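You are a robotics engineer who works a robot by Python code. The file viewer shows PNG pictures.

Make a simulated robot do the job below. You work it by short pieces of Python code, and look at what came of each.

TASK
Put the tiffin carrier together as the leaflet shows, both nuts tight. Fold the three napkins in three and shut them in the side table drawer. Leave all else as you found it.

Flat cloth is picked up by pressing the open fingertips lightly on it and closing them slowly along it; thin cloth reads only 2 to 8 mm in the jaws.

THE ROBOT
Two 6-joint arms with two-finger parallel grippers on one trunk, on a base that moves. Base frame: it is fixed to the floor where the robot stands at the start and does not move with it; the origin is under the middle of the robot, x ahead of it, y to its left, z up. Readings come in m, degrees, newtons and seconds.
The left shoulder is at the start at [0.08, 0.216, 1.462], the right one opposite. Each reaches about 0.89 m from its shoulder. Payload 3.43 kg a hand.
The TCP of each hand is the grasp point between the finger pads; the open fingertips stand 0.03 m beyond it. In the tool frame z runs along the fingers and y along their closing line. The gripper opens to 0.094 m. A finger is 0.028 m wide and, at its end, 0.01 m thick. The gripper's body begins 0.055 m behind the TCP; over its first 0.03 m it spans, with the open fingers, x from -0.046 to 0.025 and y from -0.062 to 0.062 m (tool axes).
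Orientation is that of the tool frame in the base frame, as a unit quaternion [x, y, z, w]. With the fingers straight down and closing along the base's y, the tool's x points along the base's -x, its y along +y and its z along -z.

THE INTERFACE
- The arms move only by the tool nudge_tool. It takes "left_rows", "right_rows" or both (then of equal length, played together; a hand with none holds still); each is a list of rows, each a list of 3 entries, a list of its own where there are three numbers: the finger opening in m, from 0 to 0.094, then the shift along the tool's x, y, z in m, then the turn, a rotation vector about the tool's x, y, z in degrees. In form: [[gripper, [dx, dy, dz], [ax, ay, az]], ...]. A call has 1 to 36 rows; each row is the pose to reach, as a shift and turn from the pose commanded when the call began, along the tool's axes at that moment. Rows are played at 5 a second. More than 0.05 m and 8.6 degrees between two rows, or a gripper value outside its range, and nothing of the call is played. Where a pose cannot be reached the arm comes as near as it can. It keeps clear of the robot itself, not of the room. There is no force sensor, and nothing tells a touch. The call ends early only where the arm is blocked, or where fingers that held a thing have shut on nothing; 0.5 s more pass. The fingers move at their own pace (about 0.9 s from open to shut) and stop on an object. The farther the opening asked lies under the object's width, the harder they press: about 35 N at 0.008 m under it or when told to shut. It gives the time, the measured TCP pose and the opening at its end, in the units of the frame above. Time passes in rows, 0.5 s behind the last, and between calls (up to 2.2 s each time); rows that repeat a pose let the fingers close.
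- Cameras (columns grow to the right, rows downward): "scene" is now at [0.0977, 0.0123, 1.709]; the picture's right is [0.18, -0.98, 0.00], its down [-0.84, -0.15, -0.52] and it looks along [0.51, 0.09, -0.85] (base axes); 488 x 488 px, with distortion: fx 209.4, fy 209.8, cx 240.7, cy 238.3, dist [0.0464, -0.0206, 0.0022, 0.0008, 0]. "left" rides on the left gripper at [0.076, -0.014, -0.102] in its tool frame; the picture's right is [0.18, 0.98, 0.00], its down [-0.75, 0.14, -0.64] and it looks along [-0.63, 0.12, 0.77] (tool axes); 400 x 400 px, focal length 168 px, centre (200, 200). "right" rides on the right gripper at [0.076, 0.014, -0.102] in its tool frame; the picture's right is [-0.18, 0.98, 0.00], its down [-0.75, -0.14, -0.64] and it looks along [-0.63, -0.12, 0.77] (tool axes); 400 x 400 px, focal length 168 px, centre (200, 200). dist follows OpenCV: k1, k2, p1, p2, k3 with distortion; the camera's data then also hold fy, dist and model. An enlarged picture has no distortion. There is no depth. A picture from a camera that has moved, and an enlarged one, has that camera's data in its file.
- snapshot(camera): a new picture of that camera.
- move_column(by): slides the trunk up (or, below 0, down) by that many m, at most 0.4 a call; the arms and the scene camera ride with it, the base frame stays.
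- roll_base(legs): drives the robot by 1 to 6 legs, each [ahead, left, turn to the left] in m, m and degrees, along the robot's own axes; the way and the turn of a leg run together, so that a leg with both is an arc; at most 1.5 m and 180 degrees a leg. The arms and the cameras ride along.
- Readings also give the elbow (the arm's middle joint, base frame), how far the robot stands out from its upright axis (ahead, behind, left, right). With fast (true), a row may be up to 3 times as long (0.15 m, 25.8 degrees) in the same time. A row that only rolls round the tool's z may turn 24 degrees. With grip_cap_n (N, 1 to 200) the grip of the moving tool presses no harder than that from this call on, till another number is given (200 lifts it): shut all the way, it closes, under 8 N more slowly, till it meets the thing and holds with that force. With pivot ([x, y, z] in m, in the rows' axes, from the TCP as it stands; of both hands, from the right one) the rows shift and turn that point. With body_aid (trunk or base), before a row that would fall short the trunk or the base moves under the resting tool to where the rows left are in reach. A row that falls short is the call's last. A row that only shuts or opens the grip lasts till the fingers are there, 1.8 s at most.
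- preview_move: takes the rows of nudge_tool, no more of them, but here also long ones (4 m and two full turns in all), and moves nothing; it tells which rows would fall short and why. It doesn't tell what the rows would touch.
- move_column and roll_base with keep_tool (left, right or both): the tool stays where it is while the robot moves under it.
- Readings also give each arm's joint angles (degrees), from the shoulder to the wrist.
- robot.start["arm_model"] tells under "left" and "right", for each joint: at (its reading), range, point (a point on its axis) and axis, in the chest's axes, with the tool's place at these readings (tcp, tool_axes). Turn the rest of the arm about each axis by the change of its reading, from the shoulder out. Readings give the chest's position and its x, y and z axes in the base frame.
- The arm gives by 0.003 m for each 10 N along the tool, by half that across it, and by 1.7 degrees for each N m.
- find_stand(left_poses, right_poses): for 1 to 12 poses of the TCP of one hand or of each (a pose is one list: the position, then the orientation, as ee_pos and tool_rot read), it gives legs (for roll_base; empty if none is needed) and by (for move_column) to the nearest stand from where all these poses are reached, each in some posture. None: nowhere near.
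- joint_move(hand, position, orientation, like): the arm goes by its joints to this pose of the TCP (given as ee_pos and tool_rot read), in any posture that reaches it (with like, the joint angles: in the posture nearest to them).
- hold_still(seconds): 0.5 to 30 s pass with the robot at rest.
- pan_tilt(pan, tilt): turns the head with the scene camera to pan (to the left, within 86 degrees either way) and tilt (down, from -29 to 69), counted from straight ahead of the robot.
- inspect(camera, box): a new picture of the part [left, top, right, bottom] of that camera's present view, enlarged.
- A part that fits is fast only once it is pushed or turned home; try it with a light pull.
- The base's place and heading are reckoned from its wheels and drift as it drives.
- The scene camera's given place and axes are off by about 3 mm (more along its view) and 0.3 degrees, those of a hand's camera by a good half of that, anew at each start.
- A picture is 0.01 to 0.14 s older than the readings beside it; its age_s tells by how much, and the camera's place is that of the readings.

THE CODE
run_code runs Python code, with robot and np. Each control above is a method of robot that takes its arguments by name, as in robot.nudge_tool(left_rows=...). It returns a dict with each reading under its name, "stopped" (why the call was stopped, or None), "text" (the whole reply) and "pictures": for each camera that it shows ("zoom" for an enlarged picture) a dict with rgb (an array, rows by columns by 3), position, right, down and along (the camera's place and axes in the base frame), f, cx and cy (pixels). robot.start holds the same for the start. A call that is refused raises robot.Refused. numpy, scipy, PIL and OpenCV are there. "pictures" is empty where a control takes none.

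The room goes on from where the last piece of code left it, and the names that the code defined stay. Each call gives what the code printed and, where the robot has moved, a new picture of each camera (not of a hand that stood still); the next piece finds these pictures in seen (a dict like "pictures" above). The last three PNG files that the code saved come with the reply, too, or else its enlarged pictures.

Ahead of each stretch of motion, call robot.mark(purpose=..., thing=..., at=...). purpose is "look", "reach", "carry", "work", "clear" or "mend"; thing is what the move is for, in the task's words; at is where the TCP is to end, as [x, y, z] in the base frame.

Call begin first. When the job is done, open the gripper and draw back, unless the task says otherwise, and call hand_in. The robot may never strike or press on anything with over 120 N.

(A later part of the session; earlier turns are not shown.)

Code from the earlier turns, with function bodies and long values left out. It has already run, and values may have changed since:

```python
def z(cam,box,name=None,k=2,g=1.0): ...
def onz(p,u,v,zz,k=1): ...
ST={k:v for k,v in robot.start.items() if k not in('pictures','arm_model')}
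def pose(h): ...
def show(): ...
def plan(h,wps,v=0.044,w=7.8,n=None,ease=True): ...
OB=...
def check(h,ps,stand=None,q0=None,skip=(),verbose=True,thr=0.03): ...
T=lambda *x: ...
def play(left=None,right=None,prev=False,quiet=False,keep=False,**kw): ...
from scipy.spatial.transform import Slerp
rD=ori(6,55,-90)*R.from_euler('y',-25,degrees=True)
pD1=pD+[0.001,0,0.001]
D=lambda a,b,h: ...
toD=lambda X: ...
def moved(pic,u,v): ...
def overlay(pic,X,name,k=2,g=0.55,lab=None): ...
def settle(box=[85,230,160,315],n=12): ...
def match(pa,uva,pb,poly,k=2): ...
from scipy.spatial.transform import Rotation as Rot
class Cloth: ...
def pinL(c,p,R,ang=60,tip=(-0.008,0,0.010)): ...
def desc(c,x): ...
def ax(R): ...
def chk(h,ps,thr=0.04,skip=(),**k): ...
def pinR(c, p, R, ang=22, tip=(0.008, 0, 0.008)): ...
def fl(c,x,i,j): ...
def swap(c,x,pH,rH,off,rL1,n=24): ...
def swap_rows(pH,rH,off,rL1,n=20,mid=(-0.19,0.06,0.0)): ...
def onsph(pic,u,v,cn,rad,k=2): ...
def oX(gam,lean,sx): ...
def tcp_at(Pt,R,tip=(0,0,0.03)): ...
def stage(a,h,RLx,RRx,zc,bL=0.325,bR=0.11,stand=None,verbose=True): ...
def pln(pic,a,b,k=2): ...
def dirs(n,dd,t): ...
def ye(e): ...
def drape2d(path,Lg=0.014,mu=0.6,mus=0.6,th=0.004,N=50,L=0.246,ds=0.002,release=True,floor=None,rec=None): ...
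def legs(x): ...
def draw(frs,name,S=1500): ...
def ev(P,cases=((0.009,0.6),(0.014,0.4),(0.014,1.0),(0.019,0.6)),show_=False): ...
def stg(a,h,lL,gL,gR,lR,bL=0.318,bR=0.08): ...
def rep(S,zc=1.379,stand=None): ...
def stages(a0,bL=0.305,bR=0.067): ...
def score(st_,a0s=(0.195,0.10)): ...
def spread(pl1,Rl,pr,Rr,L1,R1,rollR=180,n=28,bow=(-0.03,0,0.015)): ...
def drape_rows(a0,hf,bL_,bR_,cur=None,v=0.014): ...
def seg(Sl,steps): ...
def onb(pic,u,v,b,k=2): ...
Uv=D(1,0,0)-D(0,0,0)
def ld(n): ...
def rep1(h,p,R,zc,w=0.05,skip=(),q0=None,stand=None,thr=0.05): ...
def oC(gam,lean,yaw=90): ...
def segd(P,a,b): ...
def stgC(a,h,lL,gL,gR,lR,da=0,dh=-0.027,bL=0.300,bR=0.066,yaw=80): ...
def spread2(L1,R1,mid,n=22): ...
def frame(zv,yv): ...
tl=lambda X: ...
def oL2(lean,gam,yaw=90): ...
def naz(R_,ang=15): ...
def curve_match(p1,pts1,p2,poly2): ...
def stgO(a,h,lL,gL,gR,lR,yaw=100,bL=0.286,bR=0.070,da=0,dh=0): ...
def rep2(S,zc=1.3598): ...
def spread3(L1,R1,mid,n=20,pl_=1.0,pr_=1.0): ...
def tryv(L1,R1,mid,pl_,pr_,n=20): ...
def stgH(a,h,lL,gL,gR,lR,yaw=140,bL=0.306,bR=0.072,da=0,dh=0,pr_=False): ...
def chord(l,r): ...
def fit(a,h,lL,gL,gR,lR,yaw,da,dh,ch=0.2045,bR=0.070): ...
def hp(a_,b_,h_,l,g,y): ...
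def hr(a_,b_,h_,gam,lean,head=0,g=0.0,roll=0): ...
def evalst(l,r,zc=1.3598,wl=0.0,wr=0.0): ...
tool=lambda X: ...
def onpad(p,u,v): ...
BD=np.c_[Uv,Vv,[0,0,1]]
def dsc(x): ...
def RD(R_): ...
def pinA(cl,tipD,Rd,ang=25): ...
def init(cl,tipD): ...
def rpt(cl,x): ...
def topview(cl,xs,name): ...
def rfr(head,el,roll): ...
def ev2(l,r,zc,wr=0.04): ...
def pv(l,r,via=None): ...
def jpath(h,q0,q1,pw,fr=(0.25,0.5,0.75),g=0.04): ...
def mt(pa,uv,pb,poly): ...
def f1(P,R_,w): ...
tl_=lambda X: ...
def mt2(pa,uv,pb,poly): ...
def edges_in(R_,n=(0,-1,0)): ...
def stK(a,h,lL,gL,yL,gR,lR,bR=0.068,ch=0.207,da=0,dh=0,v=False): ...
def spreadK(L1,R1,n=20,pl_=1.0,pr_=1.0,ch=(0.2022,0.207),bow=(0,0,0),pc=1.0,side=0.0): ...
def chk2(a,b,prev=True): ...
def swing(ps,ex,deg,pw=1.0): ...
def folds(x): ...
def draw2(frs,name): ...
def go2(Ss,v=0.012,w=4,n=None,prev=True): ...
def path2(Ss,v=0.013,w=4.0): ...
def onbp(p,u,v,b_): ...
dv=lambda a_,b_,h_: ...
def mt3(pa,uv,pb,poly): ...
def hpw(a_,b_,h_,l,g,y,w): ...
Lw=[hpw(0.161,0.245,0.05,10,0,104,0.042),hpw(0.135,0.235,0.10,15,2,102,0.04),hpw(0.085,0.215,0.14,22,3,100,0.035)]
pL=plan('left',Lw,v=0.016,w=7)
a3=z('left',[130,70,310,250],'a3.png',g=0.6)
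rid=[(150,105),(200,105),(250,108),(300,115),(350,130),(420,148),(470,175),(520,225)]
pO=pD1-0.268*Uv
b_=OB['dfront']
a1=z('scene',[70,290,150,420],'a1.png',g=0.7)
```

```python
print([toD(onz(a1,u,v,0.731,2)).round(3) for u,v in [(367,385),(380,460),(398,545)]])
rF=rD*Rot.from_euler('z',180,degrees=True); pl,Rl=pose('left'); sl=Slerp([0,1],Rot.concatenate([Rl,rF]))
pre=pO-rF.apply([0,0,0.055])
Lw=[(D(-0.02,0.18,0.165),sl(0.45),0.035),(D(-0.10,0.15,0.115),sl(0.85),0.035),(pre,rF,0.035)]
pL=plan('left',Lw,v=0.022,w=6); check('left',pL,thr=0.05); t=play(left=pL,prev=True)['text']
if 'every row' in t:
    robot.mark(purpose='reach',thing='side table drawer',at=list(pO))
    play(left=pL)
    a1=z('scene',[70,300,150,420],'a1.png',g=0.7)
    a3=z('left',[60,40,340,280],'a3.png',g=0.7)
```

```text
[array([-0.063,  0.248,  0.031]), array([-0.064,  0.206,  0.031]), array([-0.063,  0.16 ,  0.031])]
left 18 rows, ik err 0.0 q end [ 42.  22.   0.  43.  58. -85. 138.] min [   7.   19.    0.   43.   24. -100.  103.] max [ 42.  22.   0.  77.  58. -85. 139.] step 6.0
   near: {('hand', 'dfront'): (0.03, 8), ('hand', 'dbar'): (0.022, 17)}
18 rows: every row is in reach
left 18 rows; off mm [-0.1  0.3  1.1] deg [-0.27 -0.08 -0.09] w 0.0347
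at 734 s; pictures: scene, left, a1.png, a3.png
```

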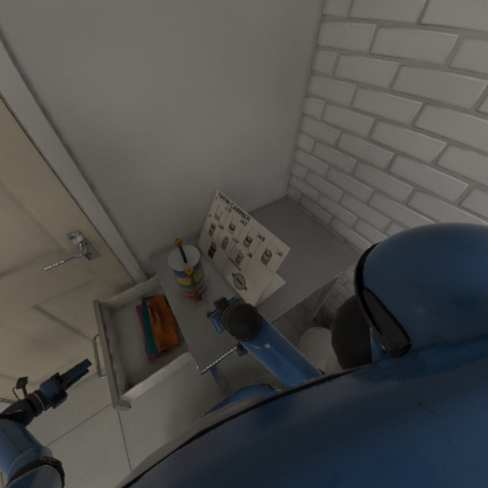

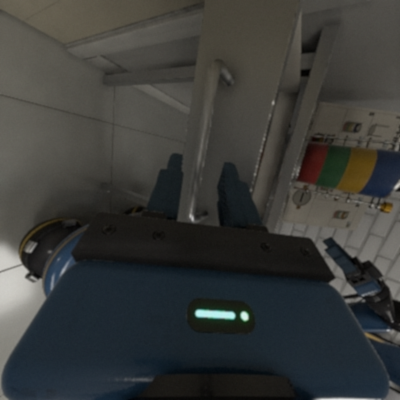

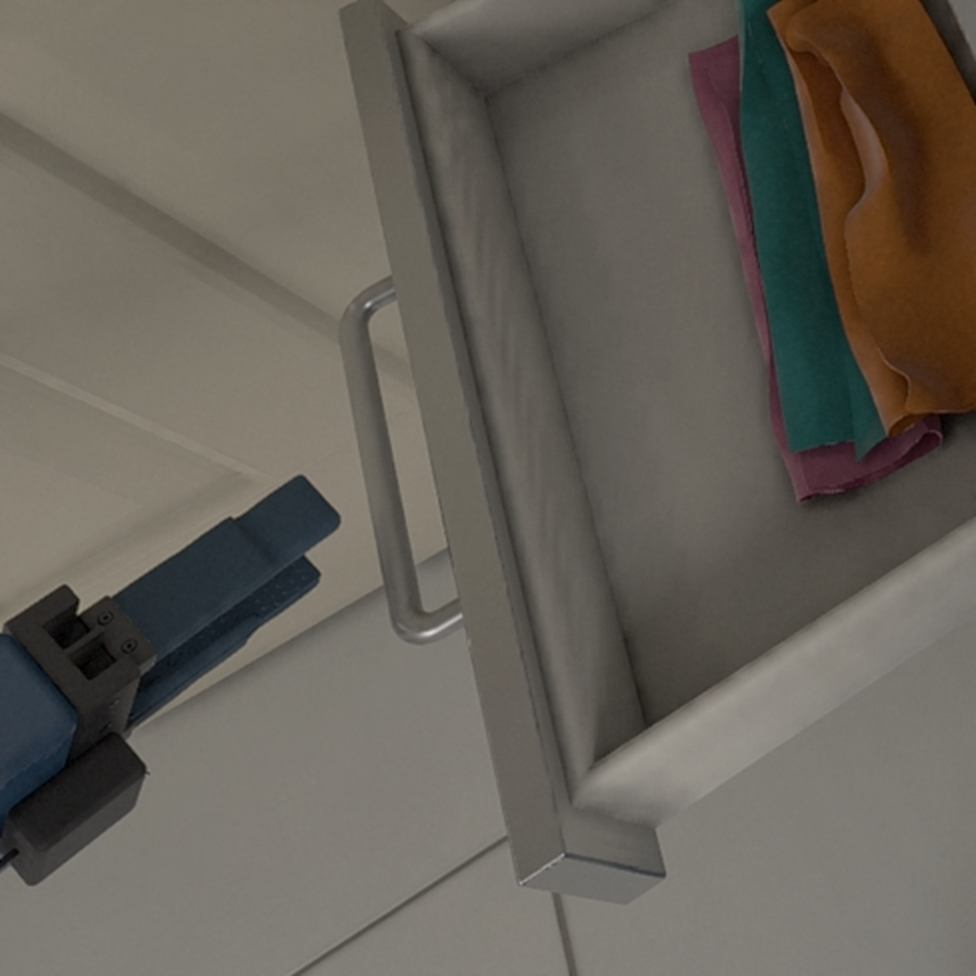

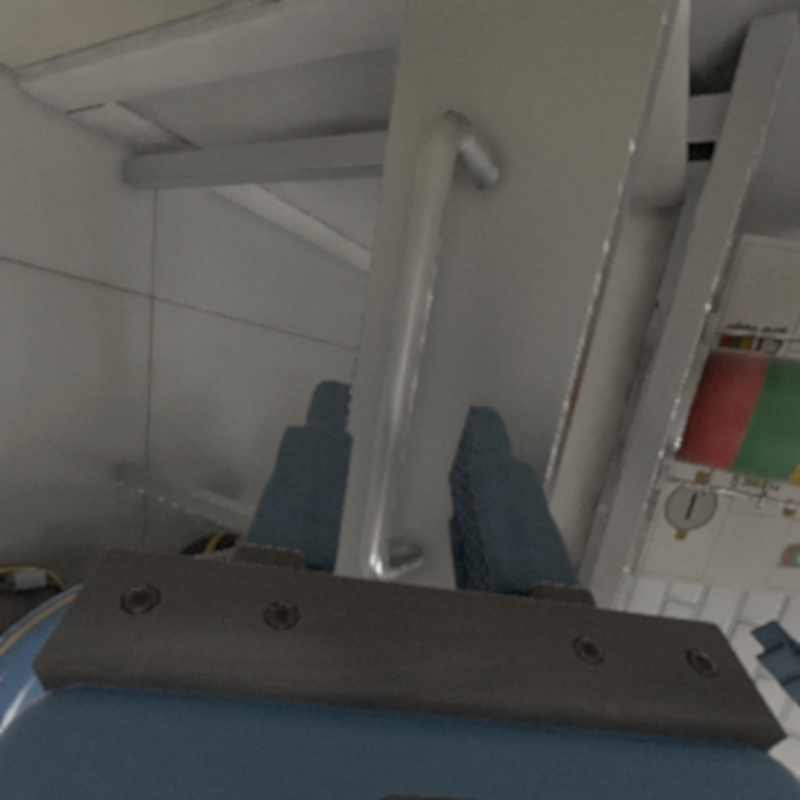

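```python
Xa,ea=T((a1,357,315),(a3,449,125)); Xb,eb=T((a1,411,626),(a3,378,566)); print(toD(Xa),toD(Xb),np.round(ea,4),np.round(eb,4))
mid_=Xa+(Xb-Xa)*((toD(Xa)[1]-0.167)/(toD(Xa)[1]-toD(Xb)[1])); print('bar in tool at pO',(rF.inv().apply(mid_-pO)*1000).round(1))
Xp,ep=T((a1,455,612),(a3,415,557)); print('post',toD(Xp),np.round(ep,4))
for w_ in (0.035,0.028,0.012):
    print(w_,max(toD(pO+rF.apply([x,y,0.03]))[0] for x in (-0.014,0.014) for y in (-w_/2-0.01,w_/2+0.01)).round(4))
```

```text
[-0.0602  0.2549  0.0349] [-0.0622  0.1015  0.038 ] [0.0003 0.0003] [0.0022 0.0022]
bar in tool at pO [-2.7  3.4  7.1]
post [-0.0423  0.0985  0.0424] [0.0019 0.0019]
0.035 -0.0266
0.028 -0.0286
0.012 -0.0332
at 734 s; pictures: none, as the robot has not moved
```

```python
pG=pO+rF.apply([0,0.003,-0.006])
pL=plan('left',[(pG,rF,0.028)],v=0.012); pL+=[(pG,rF,0.0)]*3
robot.mark(purpose='reach',thing='side table drawer',at=list(pG))
play(left=pL,keep=True,grip_cap_n=200); print(ST['left_gripper_width'])
n=22; s=np.linspace(0,1,n+1)[1:]; f_=0.12*s+0.88*(3*s*s-2*s**3)
push=[(pG+Uv*0.272*x,rF,0.0) for x in f_]
Q,e,w_=check('left',push,skip=('dfront','dnear','dfar','dbar'),thr=0.05); t=play(left=push,prev=True)['text']
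if 'every row' in t and 0.006<ST['left_gripper_width']<0.018:
    robot.mark(purpose='work',thing='side table drawer',at=list(push[-1][0]))
    play(left=push,keep=True)
    print(toD(pose('left')[0])-toD(pG), ST['robot x, y, heading'])
    a1=z('scene',[125,270,235,400],'a1.png',g=0.7)
    a3=z('left',[60,20,360,280],'a3.png',g=0.7)
```

```text
left 9 rows; off mm [-2.4 -0.8 -1.7] deg [-0.24  0.1   0.35] w 0.0117
0.0117
left 22 rows, ik err 0.0 q end [ -2.   9.   0.  59.  67. -50. 159.] min [ -2.   8.   0.  35.  61. -77. 135.] max [ 36.  24.   0.  59.  67. -50. 159.] step 3.0
   near: {('hand', 'table'): (0.037, 21)}
22 rows: every row is in reach
left 22 rows; off mm [-4.6 -1.7 -1.7] deg [-0.24  0.39  0.42] w 0.0117
[ 0.2672 -0.0011 -0.0017] [0.6033, -0.4556, 93.0]
at 742 s; pictures: scene, left, a1.png, a3.png
```

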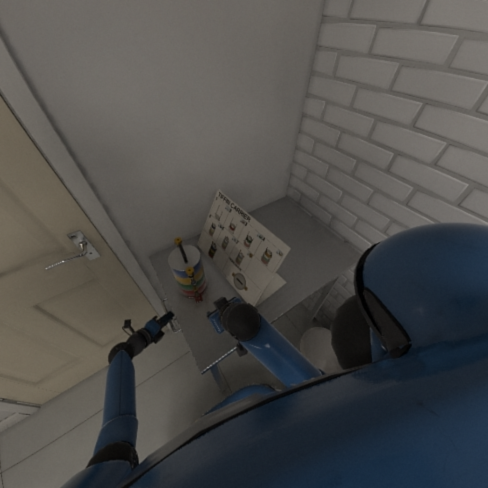

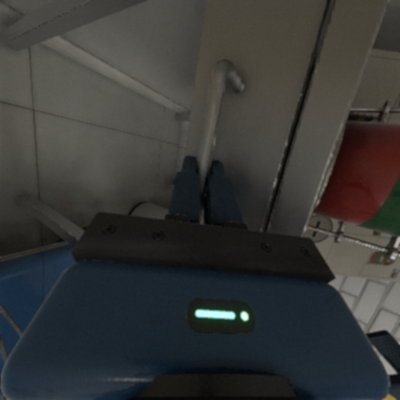

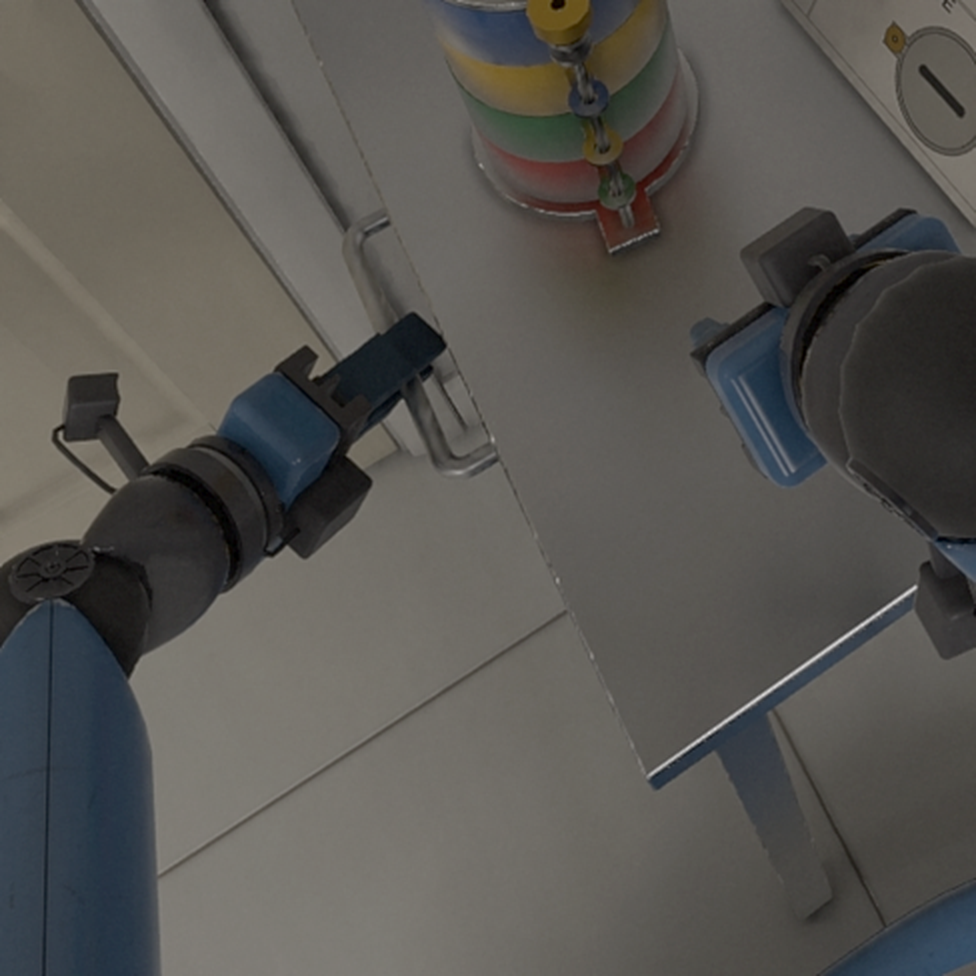

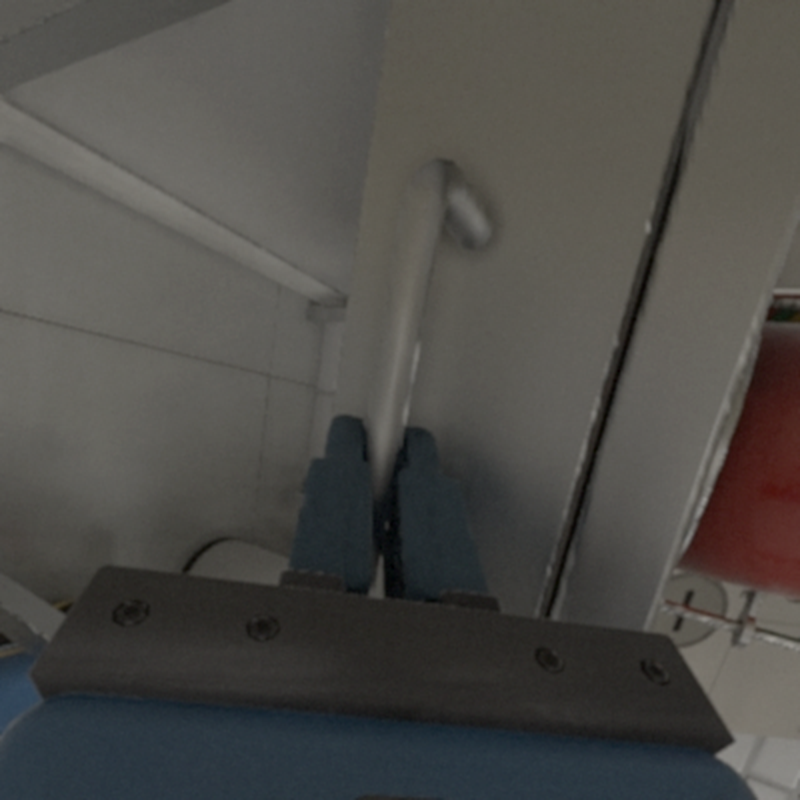

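```python
p_before=pose('left')[0].copy()
robot.mark(purpose='work',thing='side table drawer',at=list(pG+Uv*0.275))
play(left=[(pG+Uv*0.2735,rF,0.0),(pG+Uv*0.275,rF,0.0)],keep=True)
print('moved mm',(BD.T@(pose('left')[0]-p_before)*1000).round(1),ST['robot x, y, heading'])
```

```text
left 2 rows; off mm [-7.6 -2.  -1.7] deg [-0.24  0.39  0.42] w 0.0117
moved mm [0. 0. 0.] [0.6032, -0.4556, 93.0]
at 742 s; pictures: scene
```

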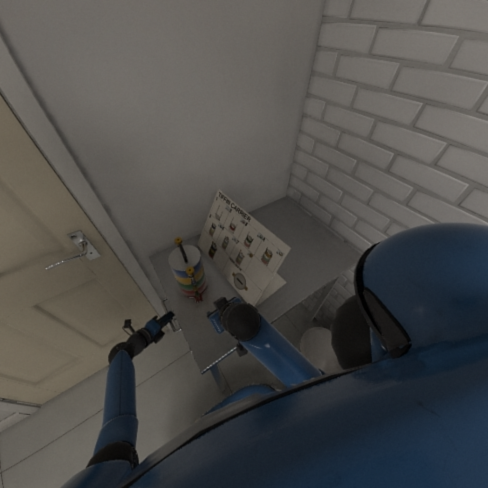

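```python
pm=pose('left')[0]
zb=rF.apply([0,0,-1.])
rows=[(pm+Uv*0.002,rF,0.0),(pm,rF,0.026),(pm,rF,0.028),(pm+zb*0.004,rF,0.028),(pm+zb*0.016,rF,0.03),(pm+zb*0.036,rF,0.04),(pm+zb*0.062+[0,0,0.004],rF,0.055),(pm+zb*0.088+[0,0,0.012],rF,0.07),(pm+zb*0.108+[0,0,0.02],rF,0.08),(pm+zb*0.116+[0,0,0.024],rF,0.08)]
check('left',rows,skip=('dfront','dnear','dfar','dbar'),thr=0.04); t=play(left=rows,prev=True)['text']
if 'every row' in t:
    robot.mark(purpose='clear',thing='side table drawer',at=list(rows[-1][0]))
    play(left=rows)
    a1=z('scene',[150,180,300,330],'a1.png',g=0.7)
    a3=z('left',[60,20,400,300],'a3.png',g=0.7)
    a2=z('right',[150,110,290,250],'a2.png',g=0.7)
    show()
```

```text
left 10 rows, ik err 0.0 q end [ 14.  -4.   0.  90.  58. -71. 170.] min [ -1.  -4.   0.  58.  58. -71. 159.] max [ 14.   9.   0.  90.  68. -50. 170.] step 7.0
   near: {('hand', 'table'): (0.037, 5)}
10 rows: every row is in reach
left 10 rows; off mm [ 0.4 -0.5 -0.6] deg [0.17 0.31 0.06] w 0.08
left [0.4333 0.0262 0.8258] z [ 0.691  0.5   -0.522] y [0.575 0.058 0.816] w 0.08 q [13.8, -4.4, 0.0, 89.7, 58.3, -71.2, 169.3] elb [0.381, -0.377, 0.996]
right [ 0.6996 -0.0869  0.9809] z [-0.097  0.559 -0.823] y [-0.985 -0.175 -0.003] w 0.0484 q [-27.6, -21.5, 0.0, 144.2, -11.6, -89.8, 17.0] elb [0.865, -0.449, 1.009]
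base [0.6034, -0.4555, 92.9] chest [0.6035, -0.4548, 1.3598] out [0.53, 0.36, 0.37, 0.33] t 745.1
at 745 s; pictures: scene, left, a1.png, a3.png, a2.png
```

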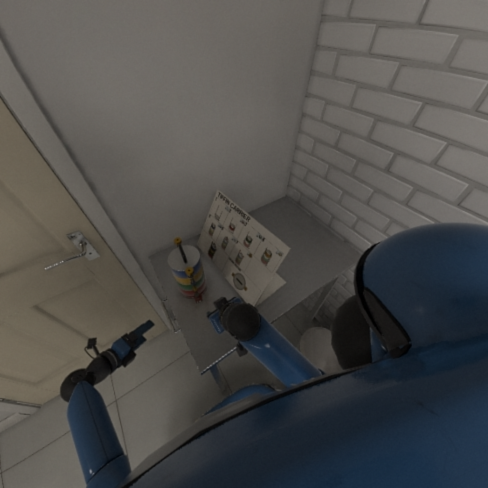

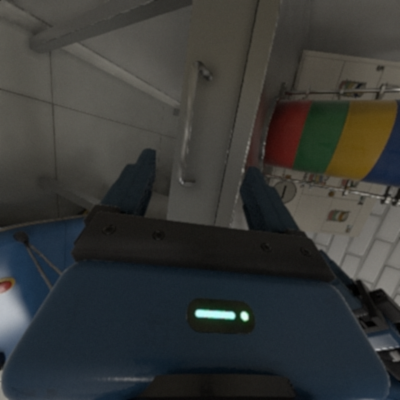

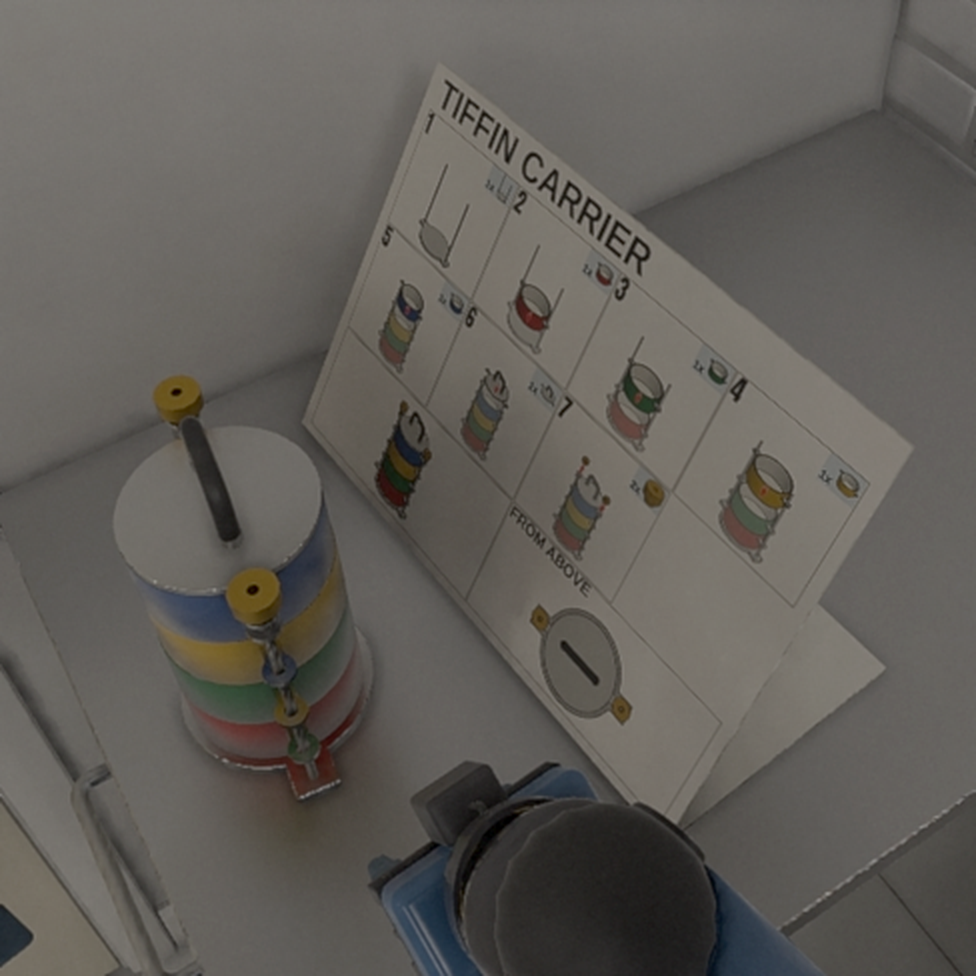

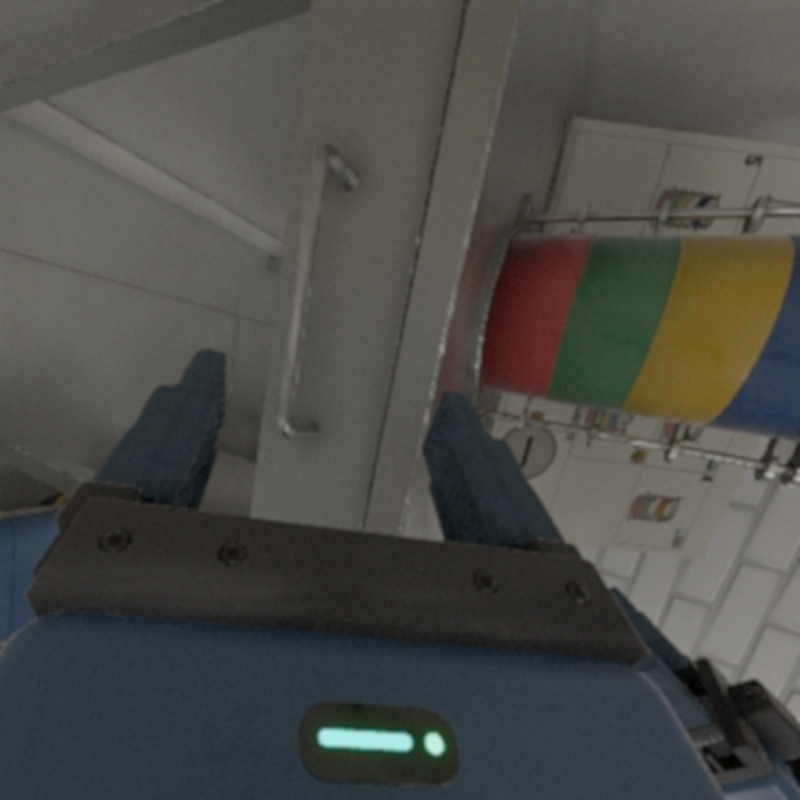

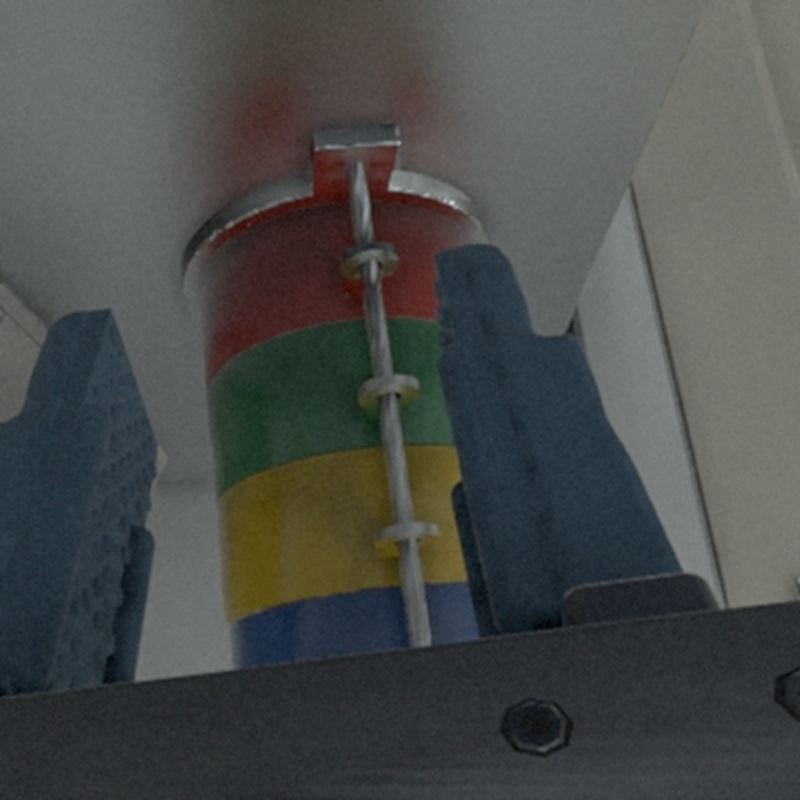

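Request:
hand_in()

```text
Handed in.
```

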